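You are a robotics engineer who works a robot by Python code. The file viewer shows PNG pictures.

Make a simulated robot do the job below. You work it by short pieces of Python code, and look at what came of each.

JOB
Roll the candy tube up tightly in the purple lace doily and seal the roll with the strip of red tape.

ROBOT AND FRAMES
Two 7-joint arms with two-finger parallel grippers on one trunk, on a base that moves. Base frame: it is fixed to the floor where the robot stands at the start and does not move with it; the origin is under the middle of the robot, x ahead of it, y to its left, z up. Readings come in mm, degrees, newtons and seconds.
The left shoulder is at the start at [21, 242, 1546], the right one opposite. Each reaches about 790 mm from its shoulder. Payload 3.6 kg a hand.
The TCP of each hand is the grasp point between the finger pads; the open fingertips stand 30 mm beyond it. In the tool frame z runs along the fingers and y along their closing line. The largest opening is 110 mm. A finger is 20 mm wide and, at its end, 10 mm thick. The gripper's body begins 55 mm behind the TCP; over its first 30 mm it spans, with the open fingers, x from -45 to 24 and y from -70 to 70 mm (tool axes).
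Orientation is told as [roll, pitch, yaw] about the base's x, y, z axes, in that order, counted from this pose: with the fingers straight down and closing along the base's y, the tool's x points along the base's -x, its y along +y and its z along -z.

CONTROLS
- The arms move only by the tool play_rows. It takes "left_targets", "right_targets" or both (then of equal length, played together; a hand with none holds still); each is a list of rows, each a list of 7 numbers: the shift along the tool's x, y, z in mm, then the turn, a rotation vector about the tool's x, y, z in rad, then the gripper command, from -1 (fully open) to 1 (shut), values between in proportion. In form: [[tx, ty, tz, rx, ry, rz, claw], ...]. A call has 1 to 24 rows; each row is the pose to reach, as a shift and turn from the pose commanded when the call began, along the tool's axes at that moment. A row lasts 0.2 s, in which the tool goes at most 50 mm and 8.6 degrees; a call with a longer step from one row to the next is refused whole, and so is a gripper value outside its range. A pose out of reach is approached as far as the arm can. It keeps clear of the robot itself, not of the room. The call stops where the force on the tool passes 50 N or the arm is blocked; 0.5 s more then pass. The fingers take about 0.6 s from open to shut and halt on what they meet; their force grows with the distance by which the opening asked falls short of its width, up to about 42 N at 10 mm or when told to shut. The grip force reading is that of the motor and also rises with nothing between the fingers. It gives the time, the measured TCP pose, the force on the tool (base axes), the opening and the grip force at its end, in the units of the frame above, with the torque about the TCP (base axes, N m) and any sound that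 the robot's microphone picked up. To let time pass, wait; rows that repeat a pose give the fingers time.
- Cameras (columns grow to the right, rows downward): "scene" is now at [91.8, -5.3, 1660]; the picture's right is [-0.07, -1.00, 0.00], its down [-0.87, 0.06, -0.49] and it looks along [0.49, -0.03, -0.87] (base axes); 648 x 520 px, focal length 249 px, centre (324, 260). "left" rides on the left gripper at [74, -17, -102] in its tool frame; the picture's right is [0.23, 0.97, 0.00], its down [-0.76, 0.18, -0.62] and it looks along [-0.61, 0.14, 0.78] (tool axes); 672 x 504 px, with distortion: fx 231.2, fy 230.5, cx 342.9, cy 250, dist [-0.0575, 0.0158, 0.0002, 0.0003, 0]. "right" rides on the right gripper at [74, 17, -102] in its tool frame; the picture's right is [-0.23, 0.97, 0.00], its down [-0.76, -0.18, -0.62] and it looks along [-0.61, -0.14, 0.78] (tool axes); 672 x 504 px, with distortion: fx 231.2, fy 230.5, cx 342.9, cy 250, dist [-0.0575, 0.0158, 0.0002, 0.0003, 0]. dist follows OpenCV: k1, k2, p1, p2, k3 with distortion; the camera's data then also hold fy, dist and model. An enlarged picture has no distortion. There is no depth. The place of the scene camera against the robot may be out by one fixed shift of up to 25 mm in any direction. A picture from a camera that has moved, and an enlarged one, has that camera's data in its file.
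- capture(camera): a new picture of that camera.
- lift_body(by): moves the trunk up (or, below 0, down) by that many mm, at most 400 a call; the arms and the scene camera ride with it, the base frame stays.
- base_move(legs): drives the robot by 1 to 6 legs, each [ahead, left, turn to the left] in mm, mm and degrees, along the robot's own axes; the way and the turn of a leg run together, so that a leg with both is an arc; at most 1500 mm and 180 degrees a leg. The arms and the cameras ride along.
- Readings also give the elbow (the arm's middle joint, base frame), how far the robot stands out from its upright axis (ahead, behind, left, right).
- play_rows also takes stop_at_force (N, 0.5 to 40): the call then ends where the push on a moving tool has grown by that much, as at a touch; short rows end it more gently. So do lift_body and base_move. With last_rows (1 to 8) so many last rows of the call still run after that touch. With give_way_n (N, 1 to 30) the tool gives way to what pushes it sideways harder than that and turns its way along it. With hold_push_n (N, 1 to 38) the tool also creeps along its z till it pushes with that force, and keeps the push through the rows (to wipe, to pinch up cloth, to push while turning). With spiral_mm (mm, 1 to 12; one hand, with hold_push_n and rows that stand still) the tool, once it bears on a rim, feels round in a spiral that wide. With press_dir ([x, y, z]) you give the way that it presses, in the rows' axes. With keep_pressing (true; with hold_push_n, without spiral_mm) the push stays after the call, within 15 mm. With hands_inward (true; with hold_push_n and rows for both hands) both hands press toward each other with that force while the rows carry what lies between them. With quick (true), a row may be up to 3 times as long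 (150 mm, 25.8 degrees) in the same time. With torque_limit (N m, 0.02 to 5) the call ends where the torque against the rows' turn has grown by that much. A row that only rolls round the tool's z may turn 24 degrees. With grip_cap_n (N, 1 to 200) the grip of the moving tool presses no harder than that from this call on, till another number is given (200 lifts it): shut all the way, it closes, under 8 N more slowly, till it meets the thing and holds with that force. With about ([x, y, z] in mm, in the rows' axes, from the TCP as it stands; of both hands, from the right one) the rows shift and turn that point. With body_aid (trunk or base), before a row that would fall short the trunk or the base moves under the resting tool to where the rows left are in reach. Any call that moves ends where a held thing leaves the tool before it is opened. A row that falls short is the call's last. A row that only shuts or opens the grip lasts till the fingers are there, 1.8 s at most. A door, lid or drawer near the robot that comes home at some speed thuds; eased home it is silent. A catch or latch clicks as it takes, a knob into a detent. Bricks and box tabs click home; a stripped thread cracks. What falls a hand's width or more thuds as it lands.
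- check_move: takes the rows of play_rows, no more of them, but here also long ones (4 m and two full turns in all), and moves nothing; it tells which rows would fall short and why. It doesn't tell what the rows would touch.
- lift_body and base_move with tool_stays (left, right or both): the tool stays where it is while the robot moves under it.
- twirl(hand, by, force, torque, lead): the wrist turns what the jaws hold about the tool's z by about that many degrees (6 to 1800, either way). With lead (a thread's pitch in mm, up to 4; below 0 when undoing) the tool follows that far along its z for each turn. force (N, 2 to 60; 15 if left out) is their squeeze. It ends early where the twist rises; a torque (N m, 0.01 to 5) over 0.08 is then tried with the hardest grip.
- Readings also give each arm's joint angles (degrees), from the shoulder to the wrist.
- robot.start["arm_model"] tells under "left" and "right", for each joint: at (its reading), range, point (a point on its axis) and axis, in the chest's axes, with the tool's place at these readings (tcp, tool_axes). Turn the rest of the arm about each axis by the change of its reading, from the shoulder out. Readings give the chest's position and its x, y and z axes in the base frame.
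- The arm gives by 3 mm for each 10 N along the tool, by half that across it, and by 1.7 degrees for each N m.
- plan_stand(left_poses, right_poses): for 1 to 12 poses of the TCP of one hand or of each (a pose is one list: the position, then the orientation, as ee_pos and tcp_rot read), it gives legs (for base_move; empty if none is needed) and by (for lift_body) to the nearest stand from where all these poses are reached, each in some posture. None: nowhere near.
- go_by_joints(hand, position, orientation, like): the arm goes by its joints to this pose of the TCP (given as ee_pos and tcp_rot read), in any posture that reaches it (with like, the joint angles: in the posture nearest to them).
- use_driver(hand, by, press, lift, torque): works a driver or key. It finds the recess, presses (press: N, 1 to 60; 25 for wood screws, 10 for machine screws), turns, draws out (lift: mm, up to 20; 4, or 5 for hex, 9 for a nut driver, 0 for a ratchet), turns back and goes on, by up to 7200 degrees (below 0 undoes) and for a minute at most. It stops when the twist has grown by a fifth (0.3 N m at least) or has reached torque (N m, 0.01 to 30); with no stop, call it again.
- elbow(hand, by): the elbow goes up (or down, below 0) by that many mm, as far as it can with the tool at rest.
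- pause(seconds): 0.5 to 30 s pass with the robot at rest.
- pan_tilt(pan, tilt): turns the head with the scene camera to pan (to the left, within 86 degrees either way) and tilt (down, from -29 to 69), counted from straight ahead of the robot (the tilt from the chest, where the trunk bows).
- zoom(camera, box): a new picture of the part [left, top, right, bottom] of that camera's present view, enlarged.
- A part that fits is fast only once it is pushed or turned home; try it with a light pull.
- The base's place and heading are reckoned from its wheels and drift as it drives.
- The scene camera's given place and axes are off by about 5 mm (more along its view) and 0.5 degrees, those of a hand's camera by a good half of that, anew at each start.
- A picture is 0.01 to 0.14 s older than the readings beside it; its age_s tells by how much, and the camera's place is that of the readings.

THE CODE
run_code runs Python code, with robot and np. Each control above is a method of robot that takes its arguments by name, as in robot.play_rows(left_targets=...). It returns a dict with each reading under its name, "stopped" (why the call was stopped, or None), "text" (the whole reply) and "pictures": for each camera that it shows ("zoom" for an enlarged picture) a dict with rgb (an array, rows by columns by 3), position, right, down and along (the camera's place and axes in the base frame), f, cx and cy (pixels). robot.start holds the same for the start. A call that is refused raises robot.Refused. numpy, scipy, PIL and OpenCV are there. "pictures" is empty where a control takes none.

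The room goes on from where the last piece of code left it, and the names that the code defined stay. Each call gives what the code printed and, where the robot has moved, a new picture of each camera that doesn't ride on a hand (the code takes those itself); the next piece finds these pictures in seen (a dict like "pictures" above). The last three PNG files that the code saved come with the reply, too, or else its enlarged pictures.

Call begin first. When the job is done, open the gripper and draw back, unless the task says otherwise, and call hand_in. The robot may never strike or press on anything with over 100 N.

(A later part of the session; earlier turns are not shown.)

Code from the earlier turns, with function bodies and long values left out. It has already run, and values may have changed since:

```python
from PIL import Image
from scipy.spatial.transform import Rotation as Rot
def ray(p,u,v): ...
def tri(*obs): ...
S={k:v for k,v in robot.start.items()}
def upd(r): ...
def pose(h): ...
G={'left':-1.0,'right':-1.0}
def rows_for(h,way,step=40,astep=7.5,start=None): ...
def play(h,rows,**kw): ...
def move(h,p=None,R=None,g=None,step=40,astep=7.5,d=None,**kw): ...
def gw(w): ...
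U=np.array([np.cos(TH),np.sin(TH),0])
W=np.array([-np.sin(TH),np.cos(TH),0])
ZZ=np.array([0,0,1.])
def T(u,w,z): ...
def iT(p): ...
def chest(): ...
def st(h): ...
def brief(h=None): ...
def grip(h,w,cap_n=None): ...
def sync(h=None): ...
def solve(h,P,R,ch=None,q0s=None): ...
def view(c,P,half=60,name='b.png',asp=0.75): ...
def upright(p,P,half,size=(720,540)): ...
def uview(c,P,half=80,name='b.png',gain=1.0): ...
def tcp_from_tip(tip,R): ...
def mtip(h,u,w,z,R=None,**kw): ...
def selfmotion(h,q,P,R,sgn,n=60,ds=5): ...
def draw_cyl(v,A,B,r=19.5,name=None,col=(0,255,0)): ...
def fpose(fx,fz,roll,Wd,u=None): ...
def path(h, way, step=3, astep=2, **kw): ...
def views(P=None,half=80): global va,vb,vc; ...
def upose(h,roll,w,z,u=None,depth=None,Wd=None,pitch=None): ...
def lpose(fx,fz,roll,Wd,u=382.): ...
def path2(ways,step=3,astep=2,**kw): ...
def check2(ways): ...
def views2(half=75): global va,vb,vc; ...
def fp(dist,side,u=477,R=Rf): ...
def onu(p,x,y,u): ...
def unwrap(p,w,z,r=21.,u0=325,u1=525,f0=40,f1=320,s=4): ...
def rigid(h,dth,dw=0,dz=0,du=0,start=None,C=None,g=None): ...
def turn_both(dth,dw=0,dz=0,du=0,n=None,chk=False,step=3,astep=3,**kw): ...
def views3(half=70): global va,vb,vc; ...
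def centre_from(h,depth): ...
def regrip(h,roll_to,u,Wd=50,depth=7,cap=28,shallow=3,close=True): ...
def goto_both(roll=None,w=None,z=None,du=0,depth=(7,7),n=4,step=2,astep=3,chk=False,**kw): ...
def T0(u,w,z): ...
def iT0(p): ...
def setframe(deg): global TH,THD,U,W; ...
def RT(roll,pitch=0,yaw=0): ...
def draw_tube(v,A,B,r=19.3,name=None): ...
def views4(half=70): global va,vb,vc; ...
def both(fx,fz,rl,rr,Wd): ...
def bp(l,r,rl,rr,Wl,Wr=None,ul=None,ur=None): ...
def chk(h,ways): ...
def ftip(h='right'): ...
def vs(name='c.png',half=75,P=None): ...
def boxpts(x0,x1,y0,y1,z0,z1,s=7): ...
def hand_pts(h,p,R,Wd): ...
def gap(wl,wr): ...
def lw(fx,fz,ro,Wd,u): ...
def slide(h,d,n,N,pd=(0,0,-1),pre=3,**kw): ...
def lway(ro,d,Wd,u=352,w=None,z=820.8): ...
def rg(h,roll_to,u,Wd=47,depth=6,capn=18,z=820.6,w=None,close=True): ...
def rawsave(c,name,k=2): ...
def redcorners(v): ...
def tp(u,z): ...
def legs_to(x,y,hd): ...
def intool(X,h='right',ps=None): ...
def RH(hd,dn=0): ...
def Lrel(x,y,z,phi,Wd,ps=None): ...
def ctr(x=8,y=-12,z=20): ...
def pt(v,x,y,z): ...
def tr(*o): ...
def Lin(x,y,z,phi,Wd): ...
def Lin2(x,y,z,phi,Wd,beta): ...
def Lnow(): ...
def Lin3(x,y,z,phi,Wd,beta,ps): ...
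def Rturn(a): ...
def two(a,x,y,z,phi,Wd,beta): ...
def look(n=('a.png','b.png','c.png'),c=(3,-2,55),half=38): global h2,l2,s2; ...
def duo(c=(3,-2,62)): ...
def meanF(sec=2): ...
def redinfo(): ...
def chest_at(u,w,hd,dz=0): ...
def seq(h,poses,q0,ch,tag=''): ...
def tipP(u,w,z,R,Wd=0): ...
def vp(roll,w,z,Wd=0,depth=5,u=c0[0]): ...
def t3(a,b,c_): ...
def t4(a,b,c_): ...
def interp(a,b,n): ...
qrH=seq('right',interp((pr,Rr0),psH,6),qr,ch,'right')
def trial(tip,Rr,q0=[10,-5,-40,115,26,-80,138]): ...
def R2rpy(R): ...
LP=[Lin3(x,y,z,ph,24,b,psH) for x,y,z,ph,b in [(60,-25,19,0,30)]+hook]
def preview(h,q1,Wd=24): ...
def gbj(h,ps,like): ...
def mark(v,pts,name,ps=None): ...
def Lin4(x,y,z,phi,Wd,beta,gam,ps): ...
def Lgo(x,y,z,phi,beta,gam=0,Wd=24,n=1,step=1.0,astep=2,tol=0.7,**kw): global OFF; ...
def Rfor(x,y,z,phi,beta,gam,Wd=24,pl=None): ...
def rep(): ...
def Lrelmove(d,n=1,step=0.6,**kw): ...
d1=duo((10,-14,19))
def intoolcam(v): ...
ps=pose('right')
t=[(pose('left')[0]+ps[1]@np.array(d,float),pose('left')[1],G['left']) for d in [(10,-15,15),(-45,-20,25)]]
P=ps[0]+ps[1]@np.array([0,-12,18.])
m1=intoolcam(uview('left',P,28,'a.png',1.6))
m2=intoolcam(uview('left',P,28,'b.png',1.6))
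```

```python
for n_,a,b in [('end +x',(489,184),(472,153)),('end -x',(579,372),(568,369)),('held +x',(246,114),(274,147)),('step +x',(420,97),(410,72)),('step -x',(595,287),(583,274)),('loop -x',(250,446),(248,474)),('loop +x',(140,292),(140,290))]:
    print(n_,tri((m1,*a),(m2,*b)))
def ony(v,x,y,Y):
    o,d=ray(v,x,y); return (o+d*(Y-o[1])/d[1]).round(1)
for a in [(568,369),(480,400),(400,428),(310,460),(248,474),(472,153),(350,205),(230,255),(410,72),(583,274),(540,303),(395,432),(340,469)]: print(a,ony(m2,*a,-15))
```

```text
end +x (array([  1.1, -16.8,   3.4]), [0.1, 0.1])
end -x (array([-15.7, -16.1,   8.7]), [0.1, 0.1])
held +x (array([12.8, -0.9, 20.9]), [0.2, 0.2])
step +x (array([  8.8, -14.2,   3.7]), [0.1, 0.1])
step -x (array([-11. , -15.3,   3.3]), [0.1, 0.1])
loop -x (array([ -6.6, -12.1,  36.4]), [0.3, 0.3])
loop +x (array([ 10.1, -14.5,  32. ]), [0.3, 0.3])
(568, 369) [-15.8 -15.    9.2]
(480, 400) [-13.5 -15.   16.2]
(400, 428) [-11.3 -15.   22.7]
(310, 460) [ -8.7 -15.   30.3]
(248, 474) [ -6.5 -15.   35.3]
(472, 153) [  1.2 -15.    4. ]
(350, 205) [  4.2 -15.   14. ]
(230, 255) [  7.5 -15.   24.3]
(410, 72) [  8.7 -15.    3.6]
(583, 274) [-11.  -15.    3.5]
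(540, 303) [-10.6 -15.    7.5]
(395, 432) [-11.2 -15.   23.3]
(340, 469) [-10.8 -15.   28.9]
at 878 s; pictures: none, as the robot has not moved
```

```python
def Lm(x,y,z,phi,Wd,beta,ps,gam=0):
    B=np.array([[0,0,1],[0,-1,0],[1,0,0]],float).T
    A=Rot.from_euler('y',gam,degrees=True).as_matrix()@Rot.from_euler('x',-phi,degrees=True).as_matrix()@B@Rot.from_euler('x',beta,degrees=True).as_matrix()
    R=ps[1]@A; tip=ps[0]+ps[1]@np.array([x,y,z],float)
    return (tip-30*R[:,2]+R[:,1]*Wd/2,R,gw(Wd) if Wd>0 else 1.0)
ch=chest()
psM=tipP(465,-410,1000,RT(60,0,120))[:2]
hookM=[(-50,-25,16,0,20),(-10,-14,16,0,20),(-10,-21,17,10,15),(-11,-25,22,30,10),(-11,-28,32,58,5),(-11,-26.5,44,88,0),(-11,-22,51,112,0),(-11,-16,57,138,0),(-11,-8,62,162,0),(-11,-2,64,180,0)]
LM=[Lm(x,y,z,ph,10,b,psM) for x,y,z,ph,b in hookM]
ps1=tipP(465,-433-38,821+14,RT(65,0,0))[:2]
pm=[tipP(465,-410-15*k,1000-25*k,RT(60+1*k,0,120-30*k))[:2] for k in (1,2,3,4)]+[ps1]
LN=[Lm(-11,-1,64,180,6,b,p_) for b,p_ in zip((5,30,60,90,90),pm)]
seq('left',LM+LN,[46,30,-46,110,74,-86,-11],ch,'left')
spin=[tipP(465,-410,1000,RT(60,0,y))[:2] for y in (-60,-20,20,60,90,120)]
seq('right',spin+pm,qrH,ch,'right')
print([gap(a,(*psM,1.0)) for a in LM],[gap(a,(*b,1.0)) for a,b in zip(LN,pm)])
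for w_ in LM+LN:
    hp=np.array([iT(x) for x in hand_pts('left',w_[0],w_[1],10)[::3]]); m=hp[:,1]>-365; print(hp[m,0].max().round(),end=' ')
```

```text
left
  [66, 26, -52, 99, 109, -104, -4] e0 m45@4 elb[233, -104, 1131] wr[428, -285, 1244]
  [63, 22, -53, 95, 103, -101, -8] e0 m45@2 elb[235, -125, 1112] wr[439, -306, 1209]
  [59, 24, -51, 98, 97, -95, 0] e0 m46@4 elb[222, -117, 1100] wr[425, -296, 1203]
  [54, 26, -48, 103, 89, -90, 18] e0 m41@4 elb[203, -108, 1083] wr[406, -284, 1190]
  [49, 26, -45, 108, 81, -88, 46] e0 m36@4 elb[185, -106, 1064] wr[386, -281, 1179]
  [46, 25, -43, 111, 75, -93, 80] e0 m33@4 elb[177, -113, 1052] wr[373, -287, 1175]
  [43, 25, -40, 112, 75, -95, 103] e0 m32@4 elb[167, -117, 1040] wr[367, -283, 1169]
  [40, 23, -37, 113, 74, -97, 128] e0 m31@4 elb[157, -125, 1028] wr[360, -281, 1163]
  [36, 22, -34, 115, 73, -99, 151] e0 m21@7 elb[147, -134, 1015] wr[352, -280, 1158]
  [34, 20, -32, 116, 72, -101, 168] e0 m4@7 elb[140, -144, 1006] wr[347, -281, 1155]
  [49, 16, -38, 91, 101, -116, 168] e0 m4@7 elb[207, -156, 1053] wr[444, -284, 1160]
  [51, 11, -40, 82, 101, -117, 165] e0 m7@7 elb[219, -179, 1056] wr[468, -303, 1136]
  [49, 8, -41, 78, 95, -113, 161] e0 m11@7 elb[218, -197, 1049] wr[472, -323, 1110]
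  [48, 5, -43, 73, 89, -109, 157] e0 m15@7 elb[217, -215, 1042] wr[473, -343, 1082]
  [45, 3, -44, 63, 81, -98, 145] e0 m26@2 elb[209, -230, 1032] wr[473, -348, 1019]
right
  [65, 37, -76, 98, 109, -41, 121] e0 m46@4 elb[336, -859, 1129] wr[465, -601, 1110]
  [61, 36, -71, 98, 107, -45, 83] e0 m46@4 elb[330, -856, 1115] wr[465, -601, 1110]
  [58, 35, -66, 98, 106, -48, 45] e0 m46@4 elb[324, -853, 1102] wr[465, -601, 1110]
  [55, 34, -62, 98, 104, -52, 6] e0 m46@4 elb[318, -849, 1091] wr[465, -600, 1110]
  [53, 33, -59, 98, 103, -54, -24] e0 m46@4 elb[314, -846, 1083] wr[465, -600, 1110]
  [51, 32, -57, 98, 102, -56, -53] e0 m46@4 elb[310, -843, 1076] wr[465, -600, 1110]
  [49, 34, -58, 97, 106, -52, -31] e0 m47@4 elb[301, -856, 1072] wr[465, -617, 1082]
  [48, 36, -61, 94, 111, -48, -10] e0 m50@4 elb[294, -867, 1071] wr[465, -634, 1053]
  [47, 38, -64, 91, 118, -45, 9] e0 m46@5 elb[288, -875, 1071] wr[465, -651, 1025]
  [47, 39, -67, 88, 127, -42, 28] e0 m37@5 elb[284, -881, 1070] wr[465, -668, 996]
  [39, 32, -62, 74, 132, -47, 14] e0 m32@5 elb[267, -852, 1035] wr[465, -670, 928]
[42.1, 2.0, 2.2, 3.2, 2.7, 4.8, 8.1, 13.1, 19.3, 24.0] [24.0, 24.0, 24.0, 24.0, 24.0]
521.0 531.0 528.0 526.0 512.0 490.0 491.0 495.0 487.0 475.0 525.0 538.0 542.0 543.0 543.0
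at 878 s; pictures: none, as the robot has not moved
```

```python
sync()
move('left',d=-25*U+30*W+40*ZZ,step=10)
spin=[tipP(465,-440,1020,RT(r_,0,y)) for r_,y in ((52,-65),(60,-40),(60,0),(60,40),(60,80),(60,120))]
pl=(*pose('left'),gw(30)); print([gap(pl,s_) for s_ in spin])
chk('right',spin)
seq('right',spin,S['right_joint angles'],chest())
```

```text
left T [ 366.1 -385.8  993.1] rot [-70.4, 30.6, 103.4] F [-0.4 -0.4 -0.5] w 30.3 gf 0.0 q [-12.   2. -30. 132.  -3. -50. 144.] elb [ -75. -274.  951.]
[70.1, 71.9, 72.7, 70.6, 72.7, 70.6]
right hand would fall short: row 6 (row 6: joint 5, 7 at its end (1 is at the shoulder); short by 1.0 mm and 88.0 degrees; another posture of the arm reaches the last pose; with body_aid the robot looks for a place from which the rows are in reach)

  [86, 41, -96, 103, 116, -37, 131] e0 m41@7 elb[355, -875, 1212] wr[465, -613, 1155]
  [73, 43, -84, 102, 118, -36, 96] e0 m42@4 elb[337, -888, 1167] wr[465, -631, 1130]
  [68, 42, -77, 102, 115, -41, 60] e0 m42@4 elb[331, -886, 1148] wr[465, -631, 1130]
  [63, 41, -71, 102, 112, -46, 22] e0 m42@4 elb[324, -884, 1132] wr[465, -631, 1130]
  [59, 40, -65, 102, 110, -50, -16] e0 m42@4 elb[318, -880, 1117] wr[465, -630, 1130]
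  [56, 39, -60, 102, 108, -54, -54] e0 m42@4 elb[313, -875, 1103] wr[465, -630, 1130]
at 879 s; pictures: scene
```

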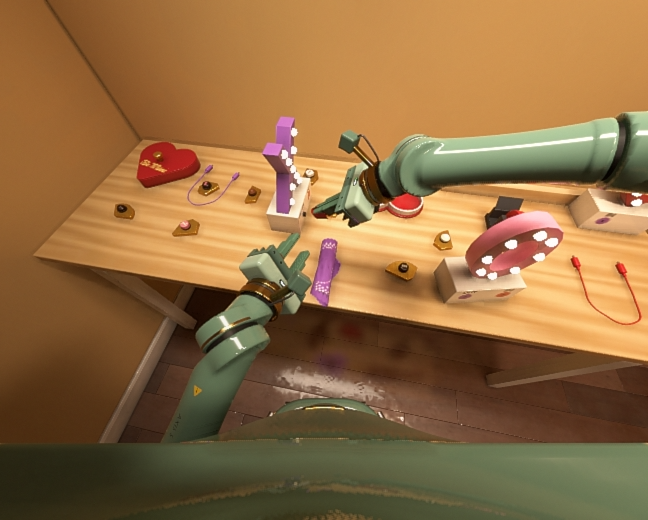

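```python
for k in (spin[:2],spin[2:4],spin[4:]):
    r=path('right',k,step=8,astep=5)
    if r['stopped']: break
look(c=(-8,-12,19),half=26)
```

```text
right T [ 466.5 -464.2 1035.1] rot [52.8, 33.8, -9.7] F [ 0.5  0.2 -0.3] w 1.8 gf 21.5 q [ 74.  43. -84. 102. 119. -36.  96.] elb [ 337. -887. 1168.]
right T [ 466.  -464.5 1034.7] rot [53.2, -33.9, 35.5] F [ 0.4 -0.5 -0.1] w 1.8 gf 22.0 q [ 63.  41. -70. 102. 112. -46.  22.] elb [ 323. -885. 1131.]
right T [ 466.7 -463.9 1035.5] rot [-40.6, -48.8, 151.7] F [ 0.1  0.4 -0.4] w 1.8 gf 22.4 q [ 54.  38. -58. 102. 108. -55. -53.] elb [ 312. -870. 1095.]
at 890 s; pictures: scene, a.png, b.png, c.png
```

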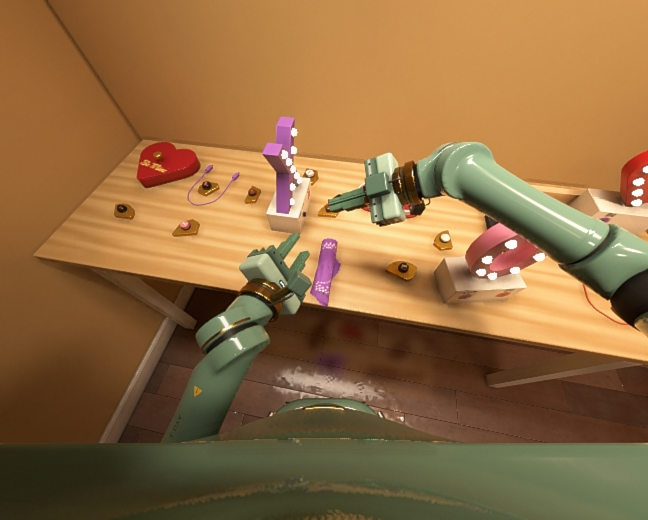

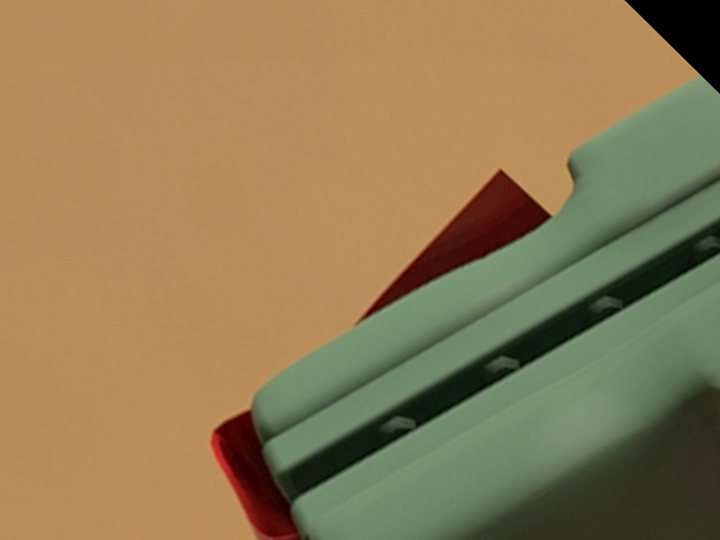

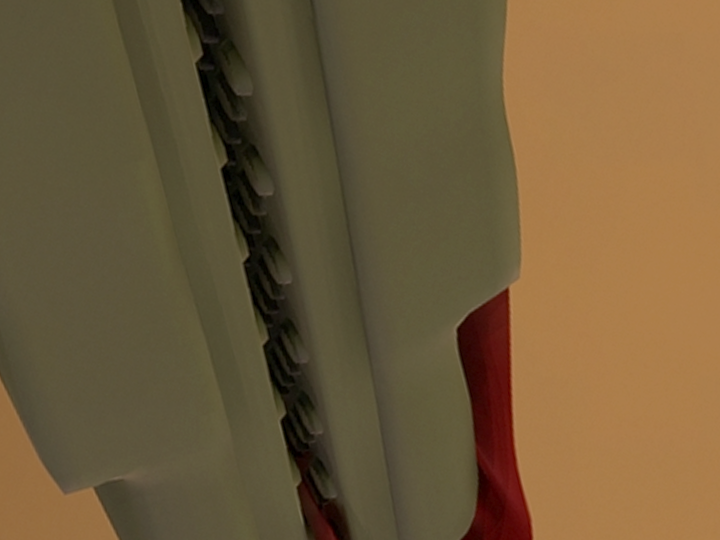

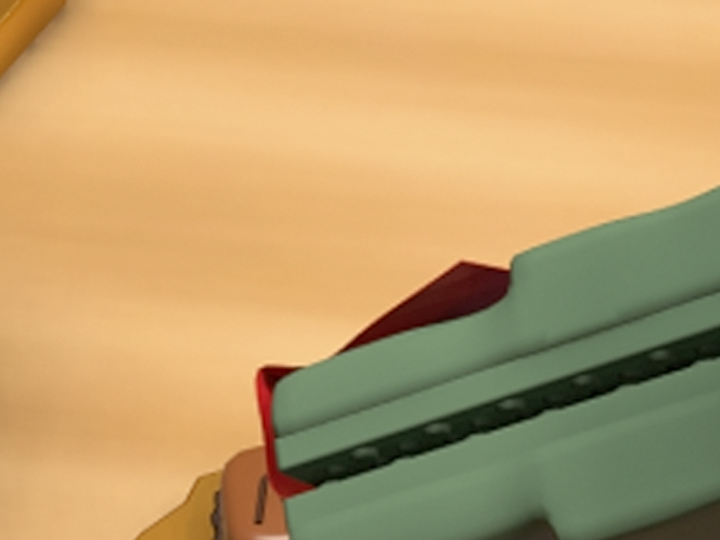

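```python
psM=tipP(455,-420,1005,RT(60,0,120))[:2]
A=Lm(-50,-25,16,0,10,20,psM)
ways=[(T(385,-365,1045),LP[i][1],gw(10)) for i in (0,4,5,6,7,9,11)]+[A]
pr=(*pose('right'),1.0); print([gap(w_,pr) for w_ in ways],gap(A,(*psM,1.0)))
seq('left',ways,S['left_joint angles'],chest())
for k in (ways[:1],ways[1:4],ways[4:7]):
    r=path('left',k,step=12,astep=6)
    if r['stopped']: break
path('right',[(*psM,1.0)],step=6)
path('left',[A],step=8,astep=4); rep()
look(c=(-8,-12,19),half=26)
```

```text
[68.5, 69.2, 65.8, 65.5, 64.1, 69.8, 66.4, 39.8] 42.1

  [2, 1, -24, 139, 26, -84, 146] e0 m5@4 elb[3, -265, 944] wr[220, -318, 1127]
  [7, 4, -21, 138, 42, -96, 147] e0 m6@4 elb[31, -245, 947] wr[235, -301, 1143]
  [14, 13, -21, 136, 57, -97, 134] e0 m8@4 elb[55, -191, 958] wr[253, -279, 1150]
  [23, 21, -25, 132, 72, -102, 114] e0 m12@4 elb[93, -144, 984] wr[278, -269, 1169]
  [30, 25, -30, 130, 78, -105, 88] e0 m14@4 elb[115, -122, 1005] wr[290, -272, 1180]
  [35, 28, -37, 130, 78, -106, 45] e0 m14@4 elb[131, -104, 1024] wr[290, -283, 1188]
  [38, 31, -40, 130, 77, -102, 4] e0 m14@4 elb[135, -90, 1037] wr[290, -283, 1188]
  [61, 21, -45, 101, 108, -114, 2] e0 m43@4 elb[232, -126, 1106] wr[418, -295, 1249]
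left T [ 383.6 -365.4 1045.5] rot [-60.1, 30.0, 103.2] F [ 0.4 -0.2 -0.5] w 10.3 gf 0.1 q [  2.   1. -24. 139.  26. -84. 146.] elb [   0. -267.  944.]
left T [ 383.5 -366.  1045.8] rot [-49.0, -3.8, 57.8] F [ 0.   0.1 -0.4] w 10.3 gf 0.1 q [  24.   21.  -26.  132.   72. -102.  116.] elb [  95. -141.  988.]
left T [ 383.8 -365.4 1044.2] rot [29.8, -30.0, -76.6] F [ 0.4  0.2 -0.7] w 10.3 gf 0.1 q [  40.   32.  -42.  131.   77. -100.    5.] elb [ 138.  -86. 1042.]
right T [ 455.  -447.7 1018.9] rot [-40.5, -48.9, 151.6] F [ 0.4 -0.2 -0.3] w 1.8 gf 21.7 q [ 53.  35. -60. 102. 103. -53. -52.] elb [ 309. -861. 1090.]
left T [ 449.6 -388.5 1087. ] rot [10.1, -30.3, -76.8] F [0.8 0.4 0.3] w 10.3 gf 0.0 q [  62.   23.  -47.  102.  108. -110.    1.] elb [ 230. -118. 1115.]
L [-53.7 -23.2  15.7] ends [-53.7 -23.2  23.7] [-53.7 -23.2   7.7] F [0.2 0.3 0.3] qL [  62.   23.  -47.  102.  108. -110.    1.] qR [ 53.  35. -60. 102. 103. -53. -52.]
at 903 s; pictures: scene, a.png, b.png, c.png
```

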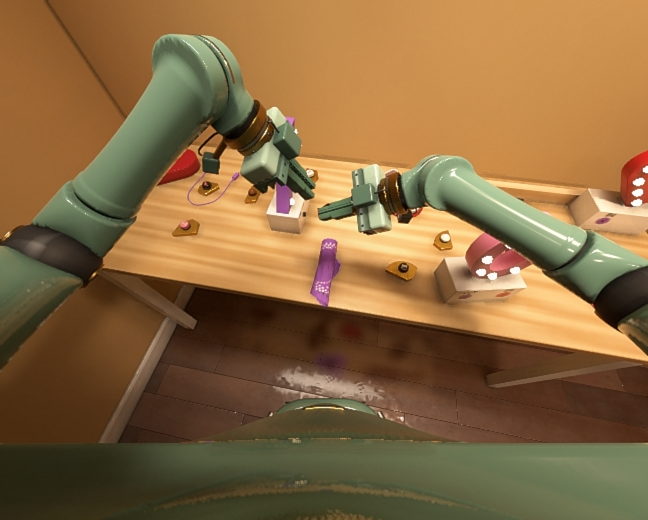

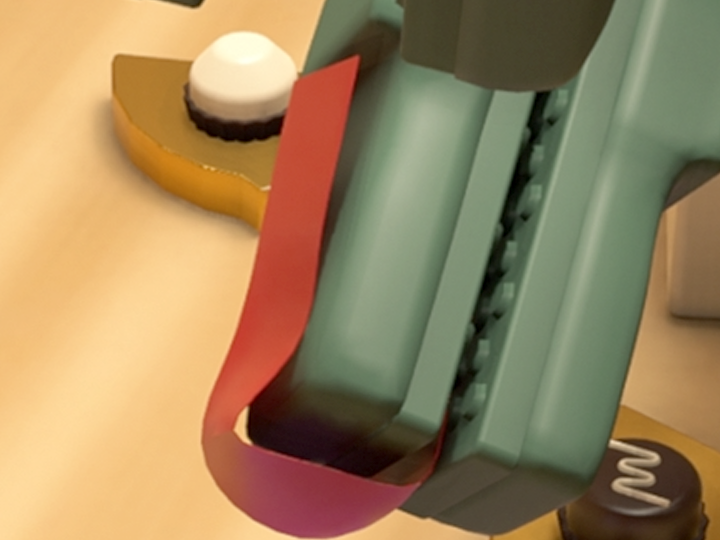

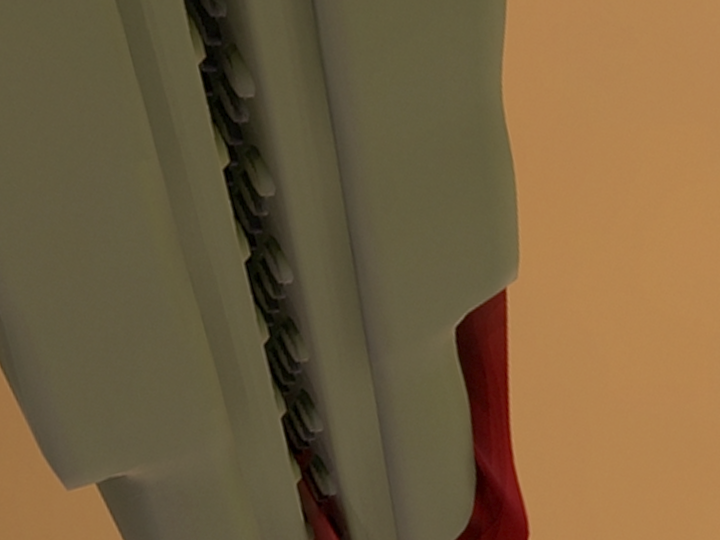

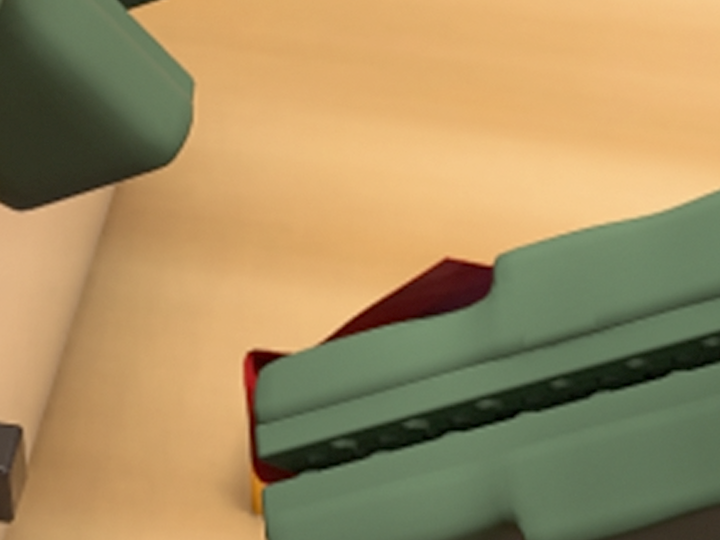

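```python
OFF=np.zeros(3)
def Mgo(x,y,z,phi,beta,gam=0,Wd=None,step=1.0,astep=2,**kw):
    Wd=Wd or (1-G['left'])*55
    r=play('left',rows_for('left',[Lm(*(np.array([x,y,z],float)+OFF),phi,Wd,beta,PS,gam)],step,astep),**kw)
    if r['stopped']: print('STOP',r['stopped']); sync('left')
    rep()
PS=pose('right')
Mgo(-22,-12.5,15,0,20,step=3)
look(c=(-12,-12,16),half=24)
```

```text
L [-21.8 -10.8  13.9] ends [-21.8 -10.8  21.9] [-21.8 -10.8   5.9] F [ 0.  -0.2 -0.3] qL [  59.   20.  -48.   99.  103. -109.   -1.] qR [ 53.  35. -60. 102. 103. -53. -52.]
at 906 s; pictures: scene, a.png, b.png, c.png
```

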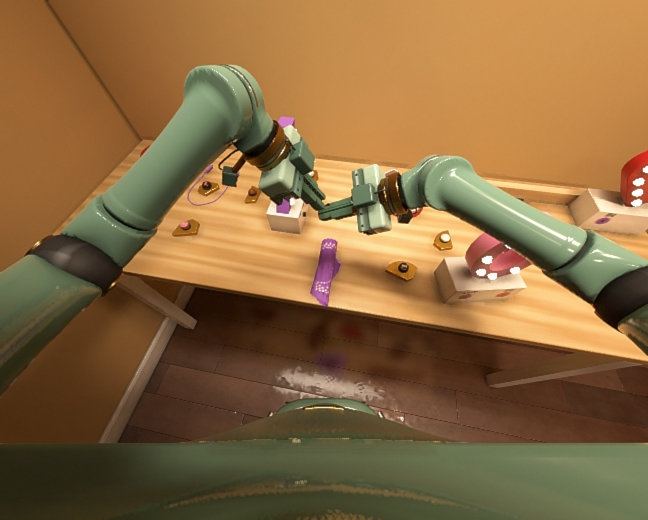

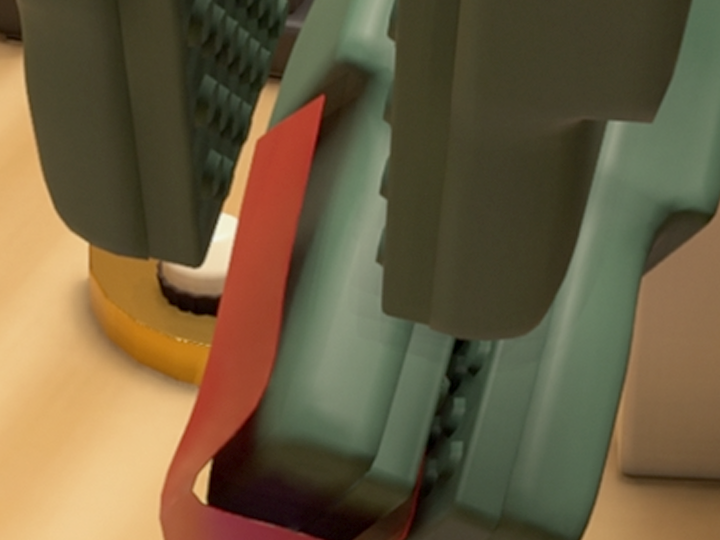

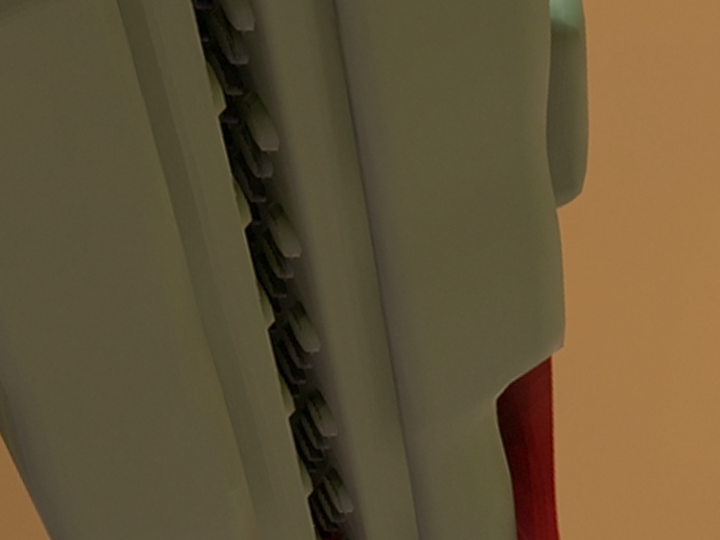

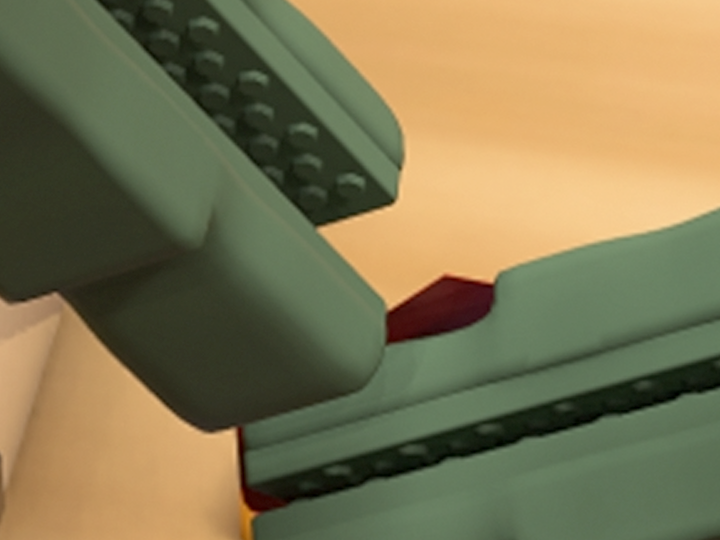

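```python
Mgo(-13.5,-13,14,0,20,step=1.0,stop_at_force=2.5)
look(c=(-12,-12,16),half=24,n=('a.png',None,'c.png'))
```

```text
L [-13.2 -13.2  13.7] ends [-13.2 -13.2  21.7] [-13.2 -13.2   5.7] F [-0.2 -0.2  0.1] qL [  59.   18.  -48.   98.  102. -108.   -2.] qR [ 53.  35. -60. 102. 103. -53. -52.]
at 909 s; pictures: scene, a.png, c.png
```

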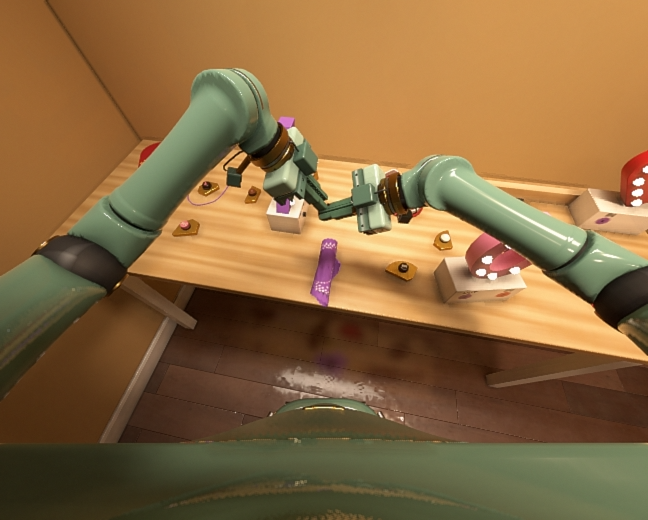

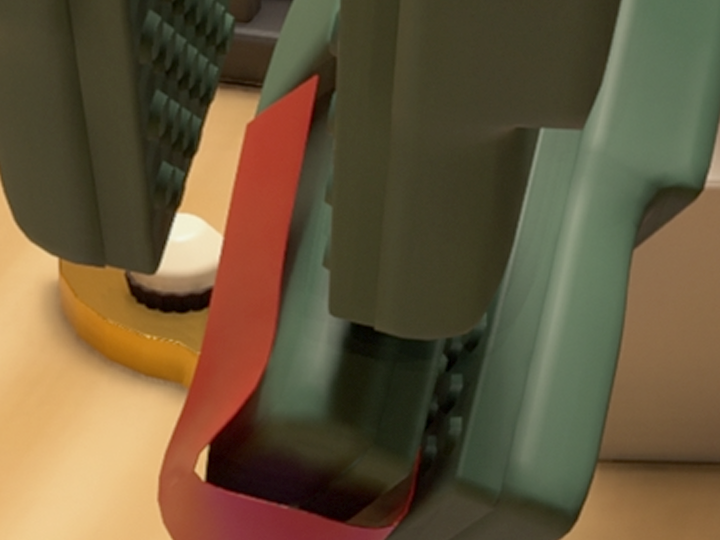

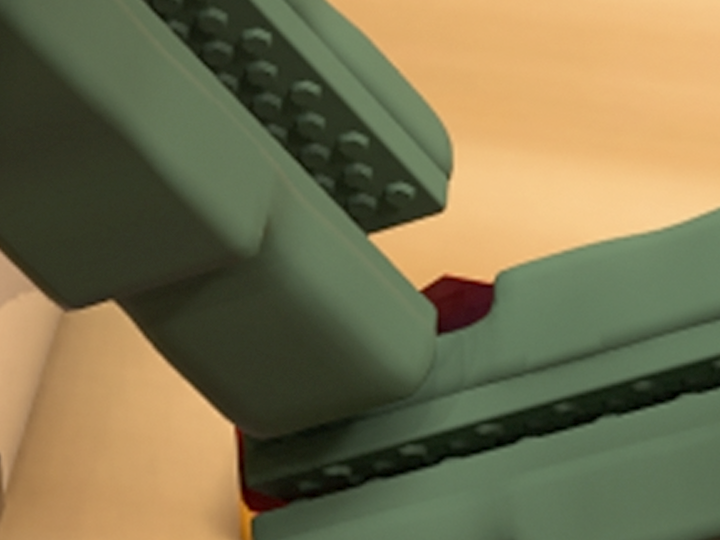

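```python
Mgo(-13.5,-12.3,11,0,20,step=0.8)
Mgo(-9.5,-11.8,11,0,20,step=0.6,stop_at_force=2.0)
look(c=(-12,-12,16),half=24,n=('a.png',None,'c.png'))
```

```text
L [-14.7 -11.8  11.8] ends [-14.7 -11.8  19.8] [-14.7 -11.8   3.8] F [ 0.2 -0.   0.4] qL [  59.   18.  -48.   98.  102. -108.   -2.] qR [ 53.  35. -60. 102. 103. -53. -52.]
L [ -8.9 -12.3  11.1] ends [ -8.9 -12.3  19.1] [ -8.9 -12.3   3.1] F [-0.   0.1  0.8] qL [  59.   18.  -48.   97.  102. -108.   -2.] qR [ 53.  35. -60. 102. 103. -53. -52.]
at 913 s; pictures: scene, a.png, c.png
```

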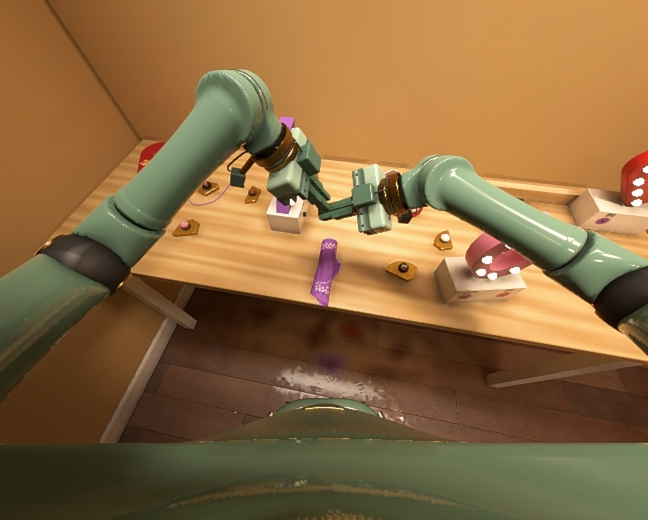

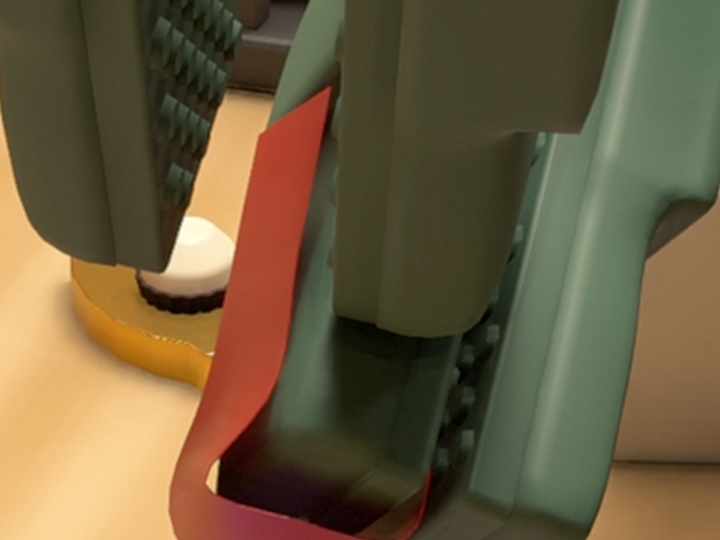

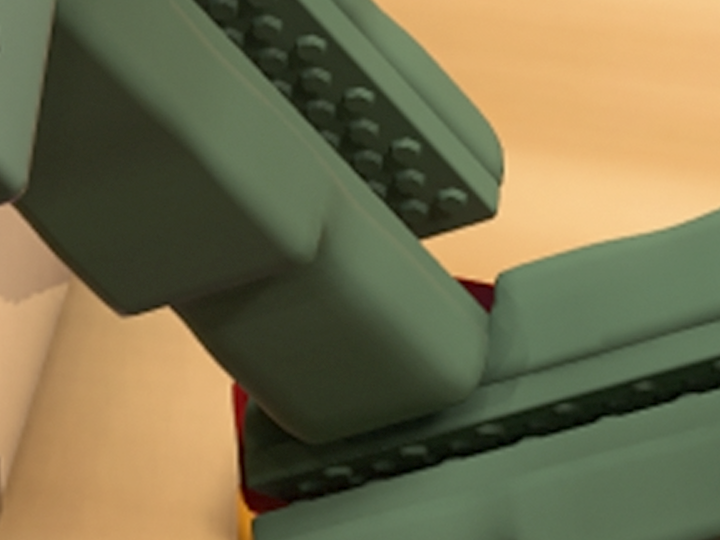

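```python
Mgo(-10,-16.5,12,0,18,step=0.6)
look(c=(-12,-14,16),half=24,n=('a.png','b.png','c.png'))
```

```text
L [-10.5 -16.9  10.1] ends [-10.5 -16.8  18.1] [-10.5 -17.    2.1] F [ 0.1 -0.2  0.2] qL [  59.   18.  -48.   98.  100. -107.   -2.] qR [ 53.  35. -60. 102. 103. -53. -52.]
at 916 s; pictures: scene, a.png, b.png, c.png
```

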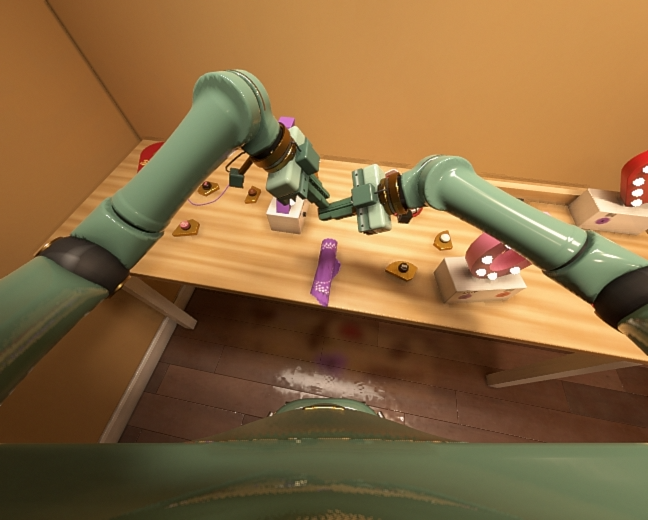

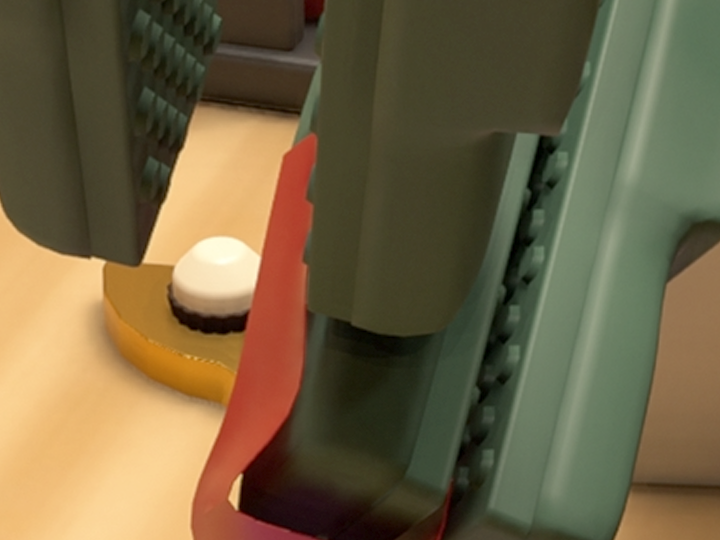

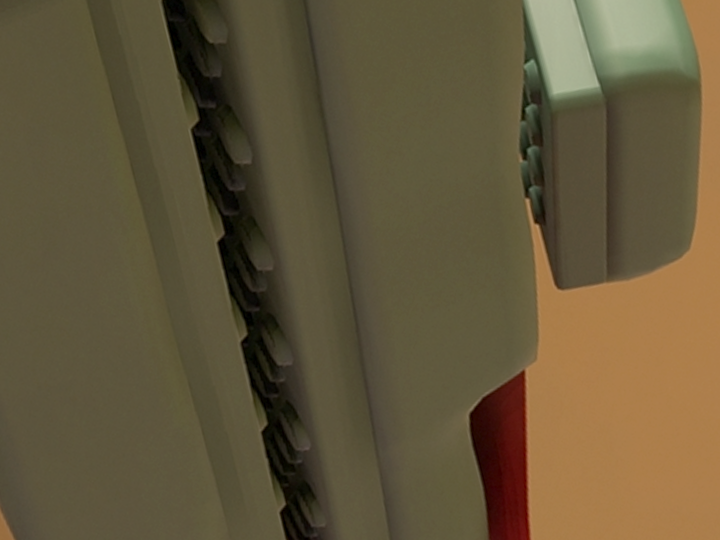

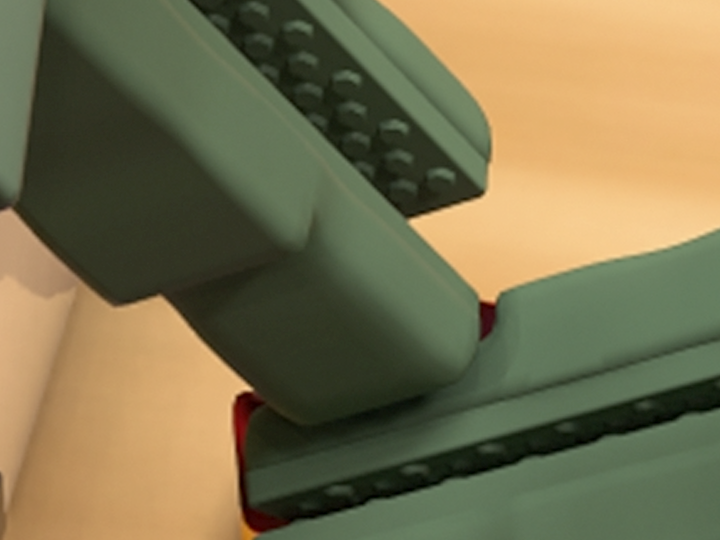

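```python
Mgo(-10,-22,14,15,15,step=0.8)
d1=duo((-5,-18,20))
Mgo(-10,-27,19,40,10,step=0.8)
Image.fromarray(d1).save('a.png')
look(c=(-5,-18,22),half=28,n=('b.png','c.png',None))
```

```text
L [ -9.8 -22.4  12.5] ends [ -9.8 -20.3  20.2] [ -9.8 -24.5   4.8] F [0.3 0.2 0.1] qL [  55.   20.  -45.  101.   96. -102.    8.] qR [ 53.  35. -60. 102. 103. -53. -52.]
L [ -9.7 -27.   17.4] ends [ -9.7 -21.9  23.5] [ -9.7 -32.1  11.3] F [ 0.2  0.  -0.2] qL [ 49.  21. -42. 106.  87. -96.  30.] qR [ 53.  35. -60. 102. 103. -53. -52.]
at 922 s; pictures: scene, a.png, b.png, c.png
```

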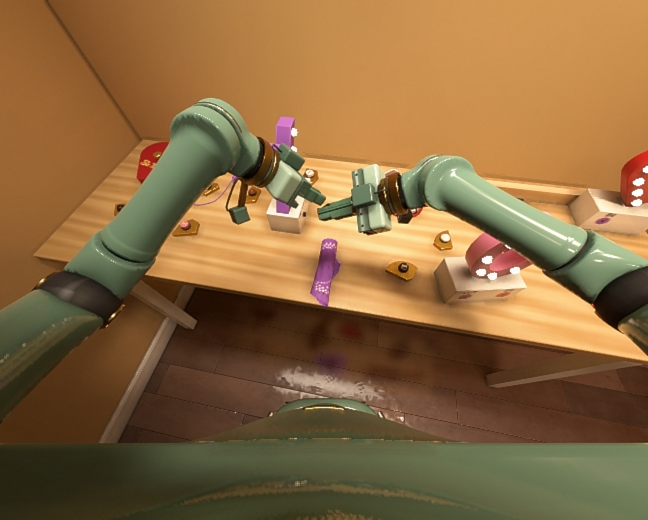

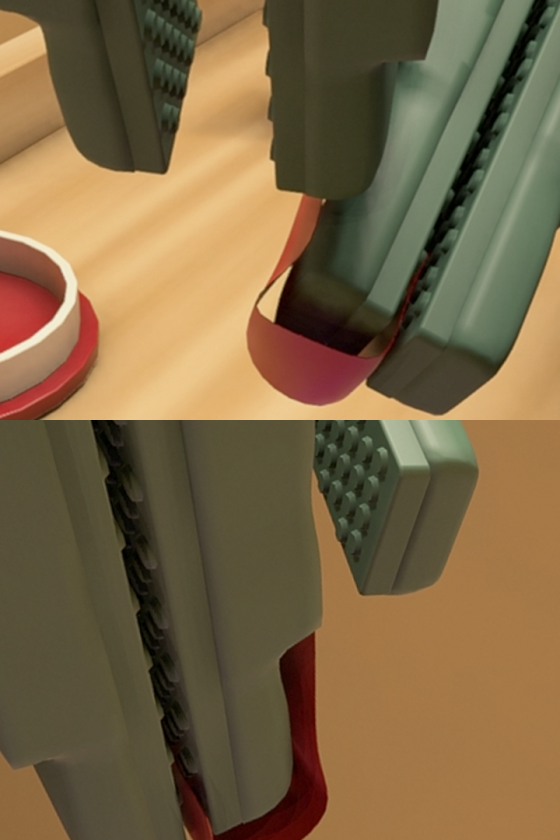

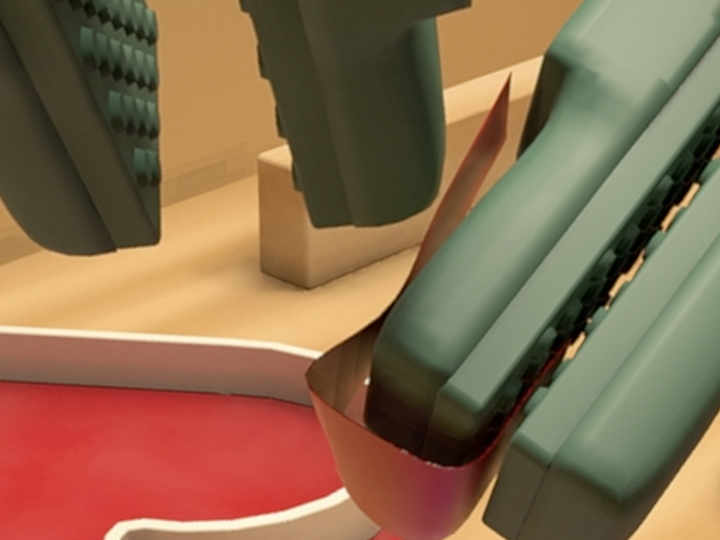

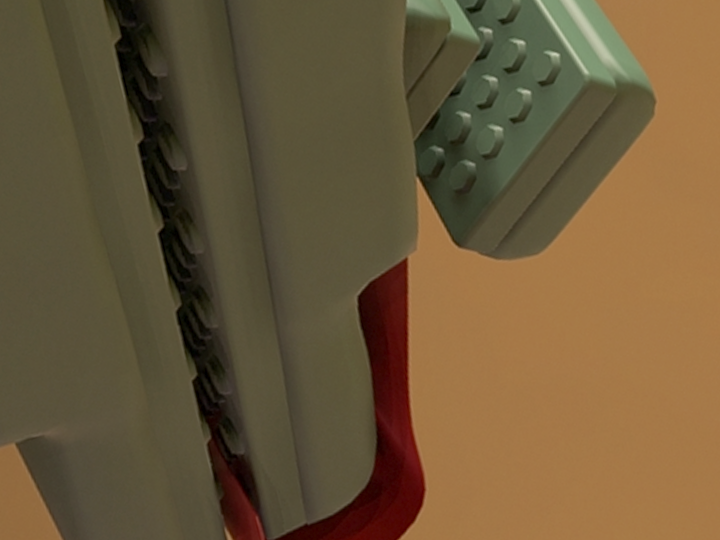

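```python
Mgo(-24,-25,17,30,12,step=2)
Mgo(-22,-11,13,0,15,Wd=7,step=2,astep=3)
Mgo(-14,-11.5,13,0,15,step=1)
look(c=(-12,-14,16),half=24,n=('a.png',None,'c.png')); print(S['left_grip_width'])
```

```text
L [-24.  -24.8  16.4] ends [-24.  -20.8  23.3] [-24.  -28.8   9.5] F [0.2 0.  0.4] qL [ 52.  23. -42. 106.  93. -98.  22.] qR [ 53.  35. -60. 102. 103. -53. -52.]
L [-22.6 -12.   12.4] ends [-22.6 -12.   20.4] [-22.6 -12.    4.4] F [-0.2  0.  -0.1] qL [  57.   20.  -47.  104.   98. -107.    1.] qR [ 53.  35. -60. 102. 103. -53. -52.]
L [-13.7 -12.1  11.8] ends [-13.7 -12.1  19.8] [-13.7 -12.1   3.8] F [ 0.1 -0.3 -0.2] qL [  57.   20.  -47.  103.   96. -106.   -1.] qR [ 53.  35. -60. 102. 103. -53. -52.]
6.7
at 929 s; pictures: scene, a.png, c.png
```

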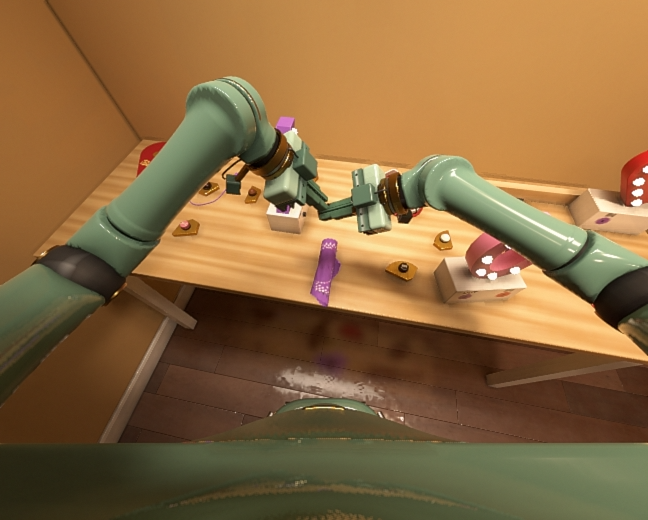

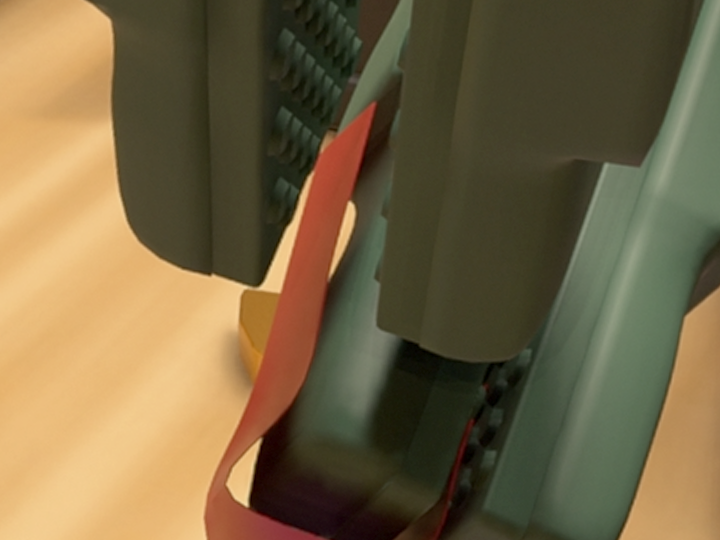

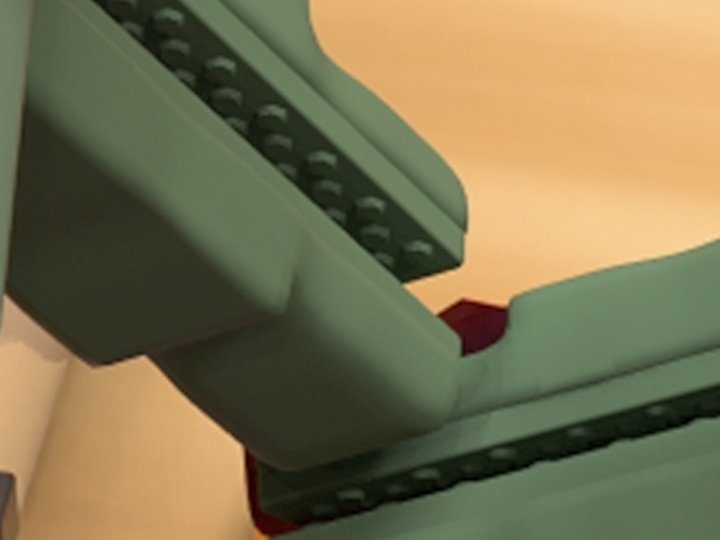

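```python
Mgo(-7,-11,12.5,0,15,step=0.5,stop_at_force=2.0)
look(c=(-12,-14,16),half=24,n=('a.png',None,'c.png')); print(S['left_grip_width'])
```

```text
STOP stopped in row 15 (left hand): the force on the tool changed by as much as was asked (hand on the other arm); the commanded pose now lies on the row's line, as far along as the tool got
STOP stopped in row 15 (left hand): the force on the tool changed by as much as was asked (hand on the other arm); the commanded pose now lies on the row's line, as far along as the tool got
L [-8.4 -9.1 10.8] ends [-8.4 -9.1 18.8] [-8.4 -9.1  2.8] F [-1.5 -0.3 -0.4] qL [  56.   19.  -48.  102.   95. -106.   -1.] qR [ 53.  35. -60. 102. 103. -53. -52.]
6.9
at 933 s; pictures: scene, a.png, c.png
```

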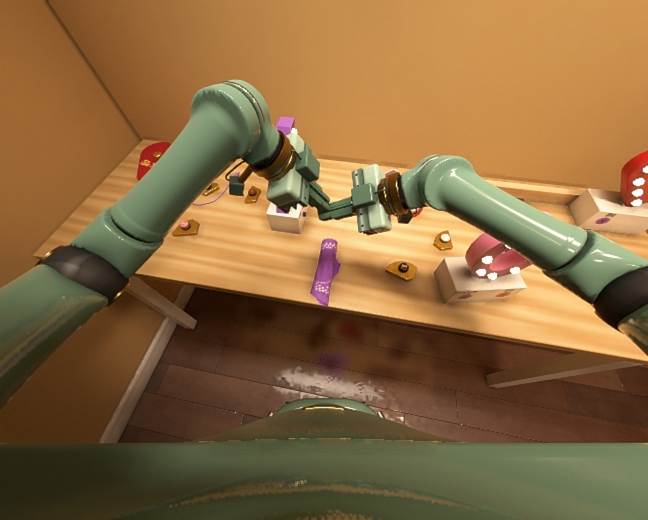

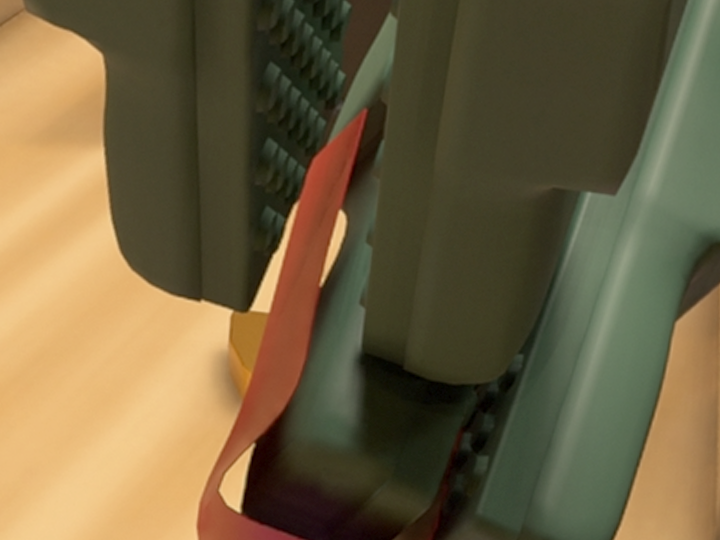

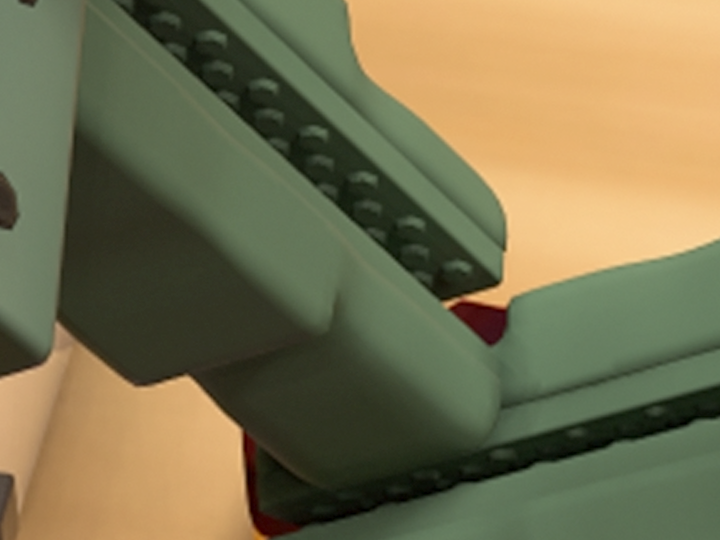

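```python
grip('left',0,12); upd(robot.pause(seconds=0.8)); print(S['left_grip_width'],S['left_grip_force']); rep()
look(c=(-12,-14,16),half=24,n=('a.png',None,'c.png'))
```

```text
left T [ 457.2 -413.  1049.8] rot [14.6, -30.1, -76.9] F [1.7 0.2 1.3] w 1.0 gf 16.0 q [  56.   19.  -48.  102.   95. -105.   -1.] elb [ 226. -141. 1083.]
1.0 15.4
L [ -8.3 -15.7  13.2] ends [ -8.3 -15.7  21.2] [ -8.3 -15.7   5.2] F [ 0.3 -3.1 -0.2] qL [  56.   19.  -48.  102.   95. -105.   -1.] qR [ 53.  35. -60. 102. 103. -53. -52.]
at 935 s; pictures: scene, a.png, c.png
```

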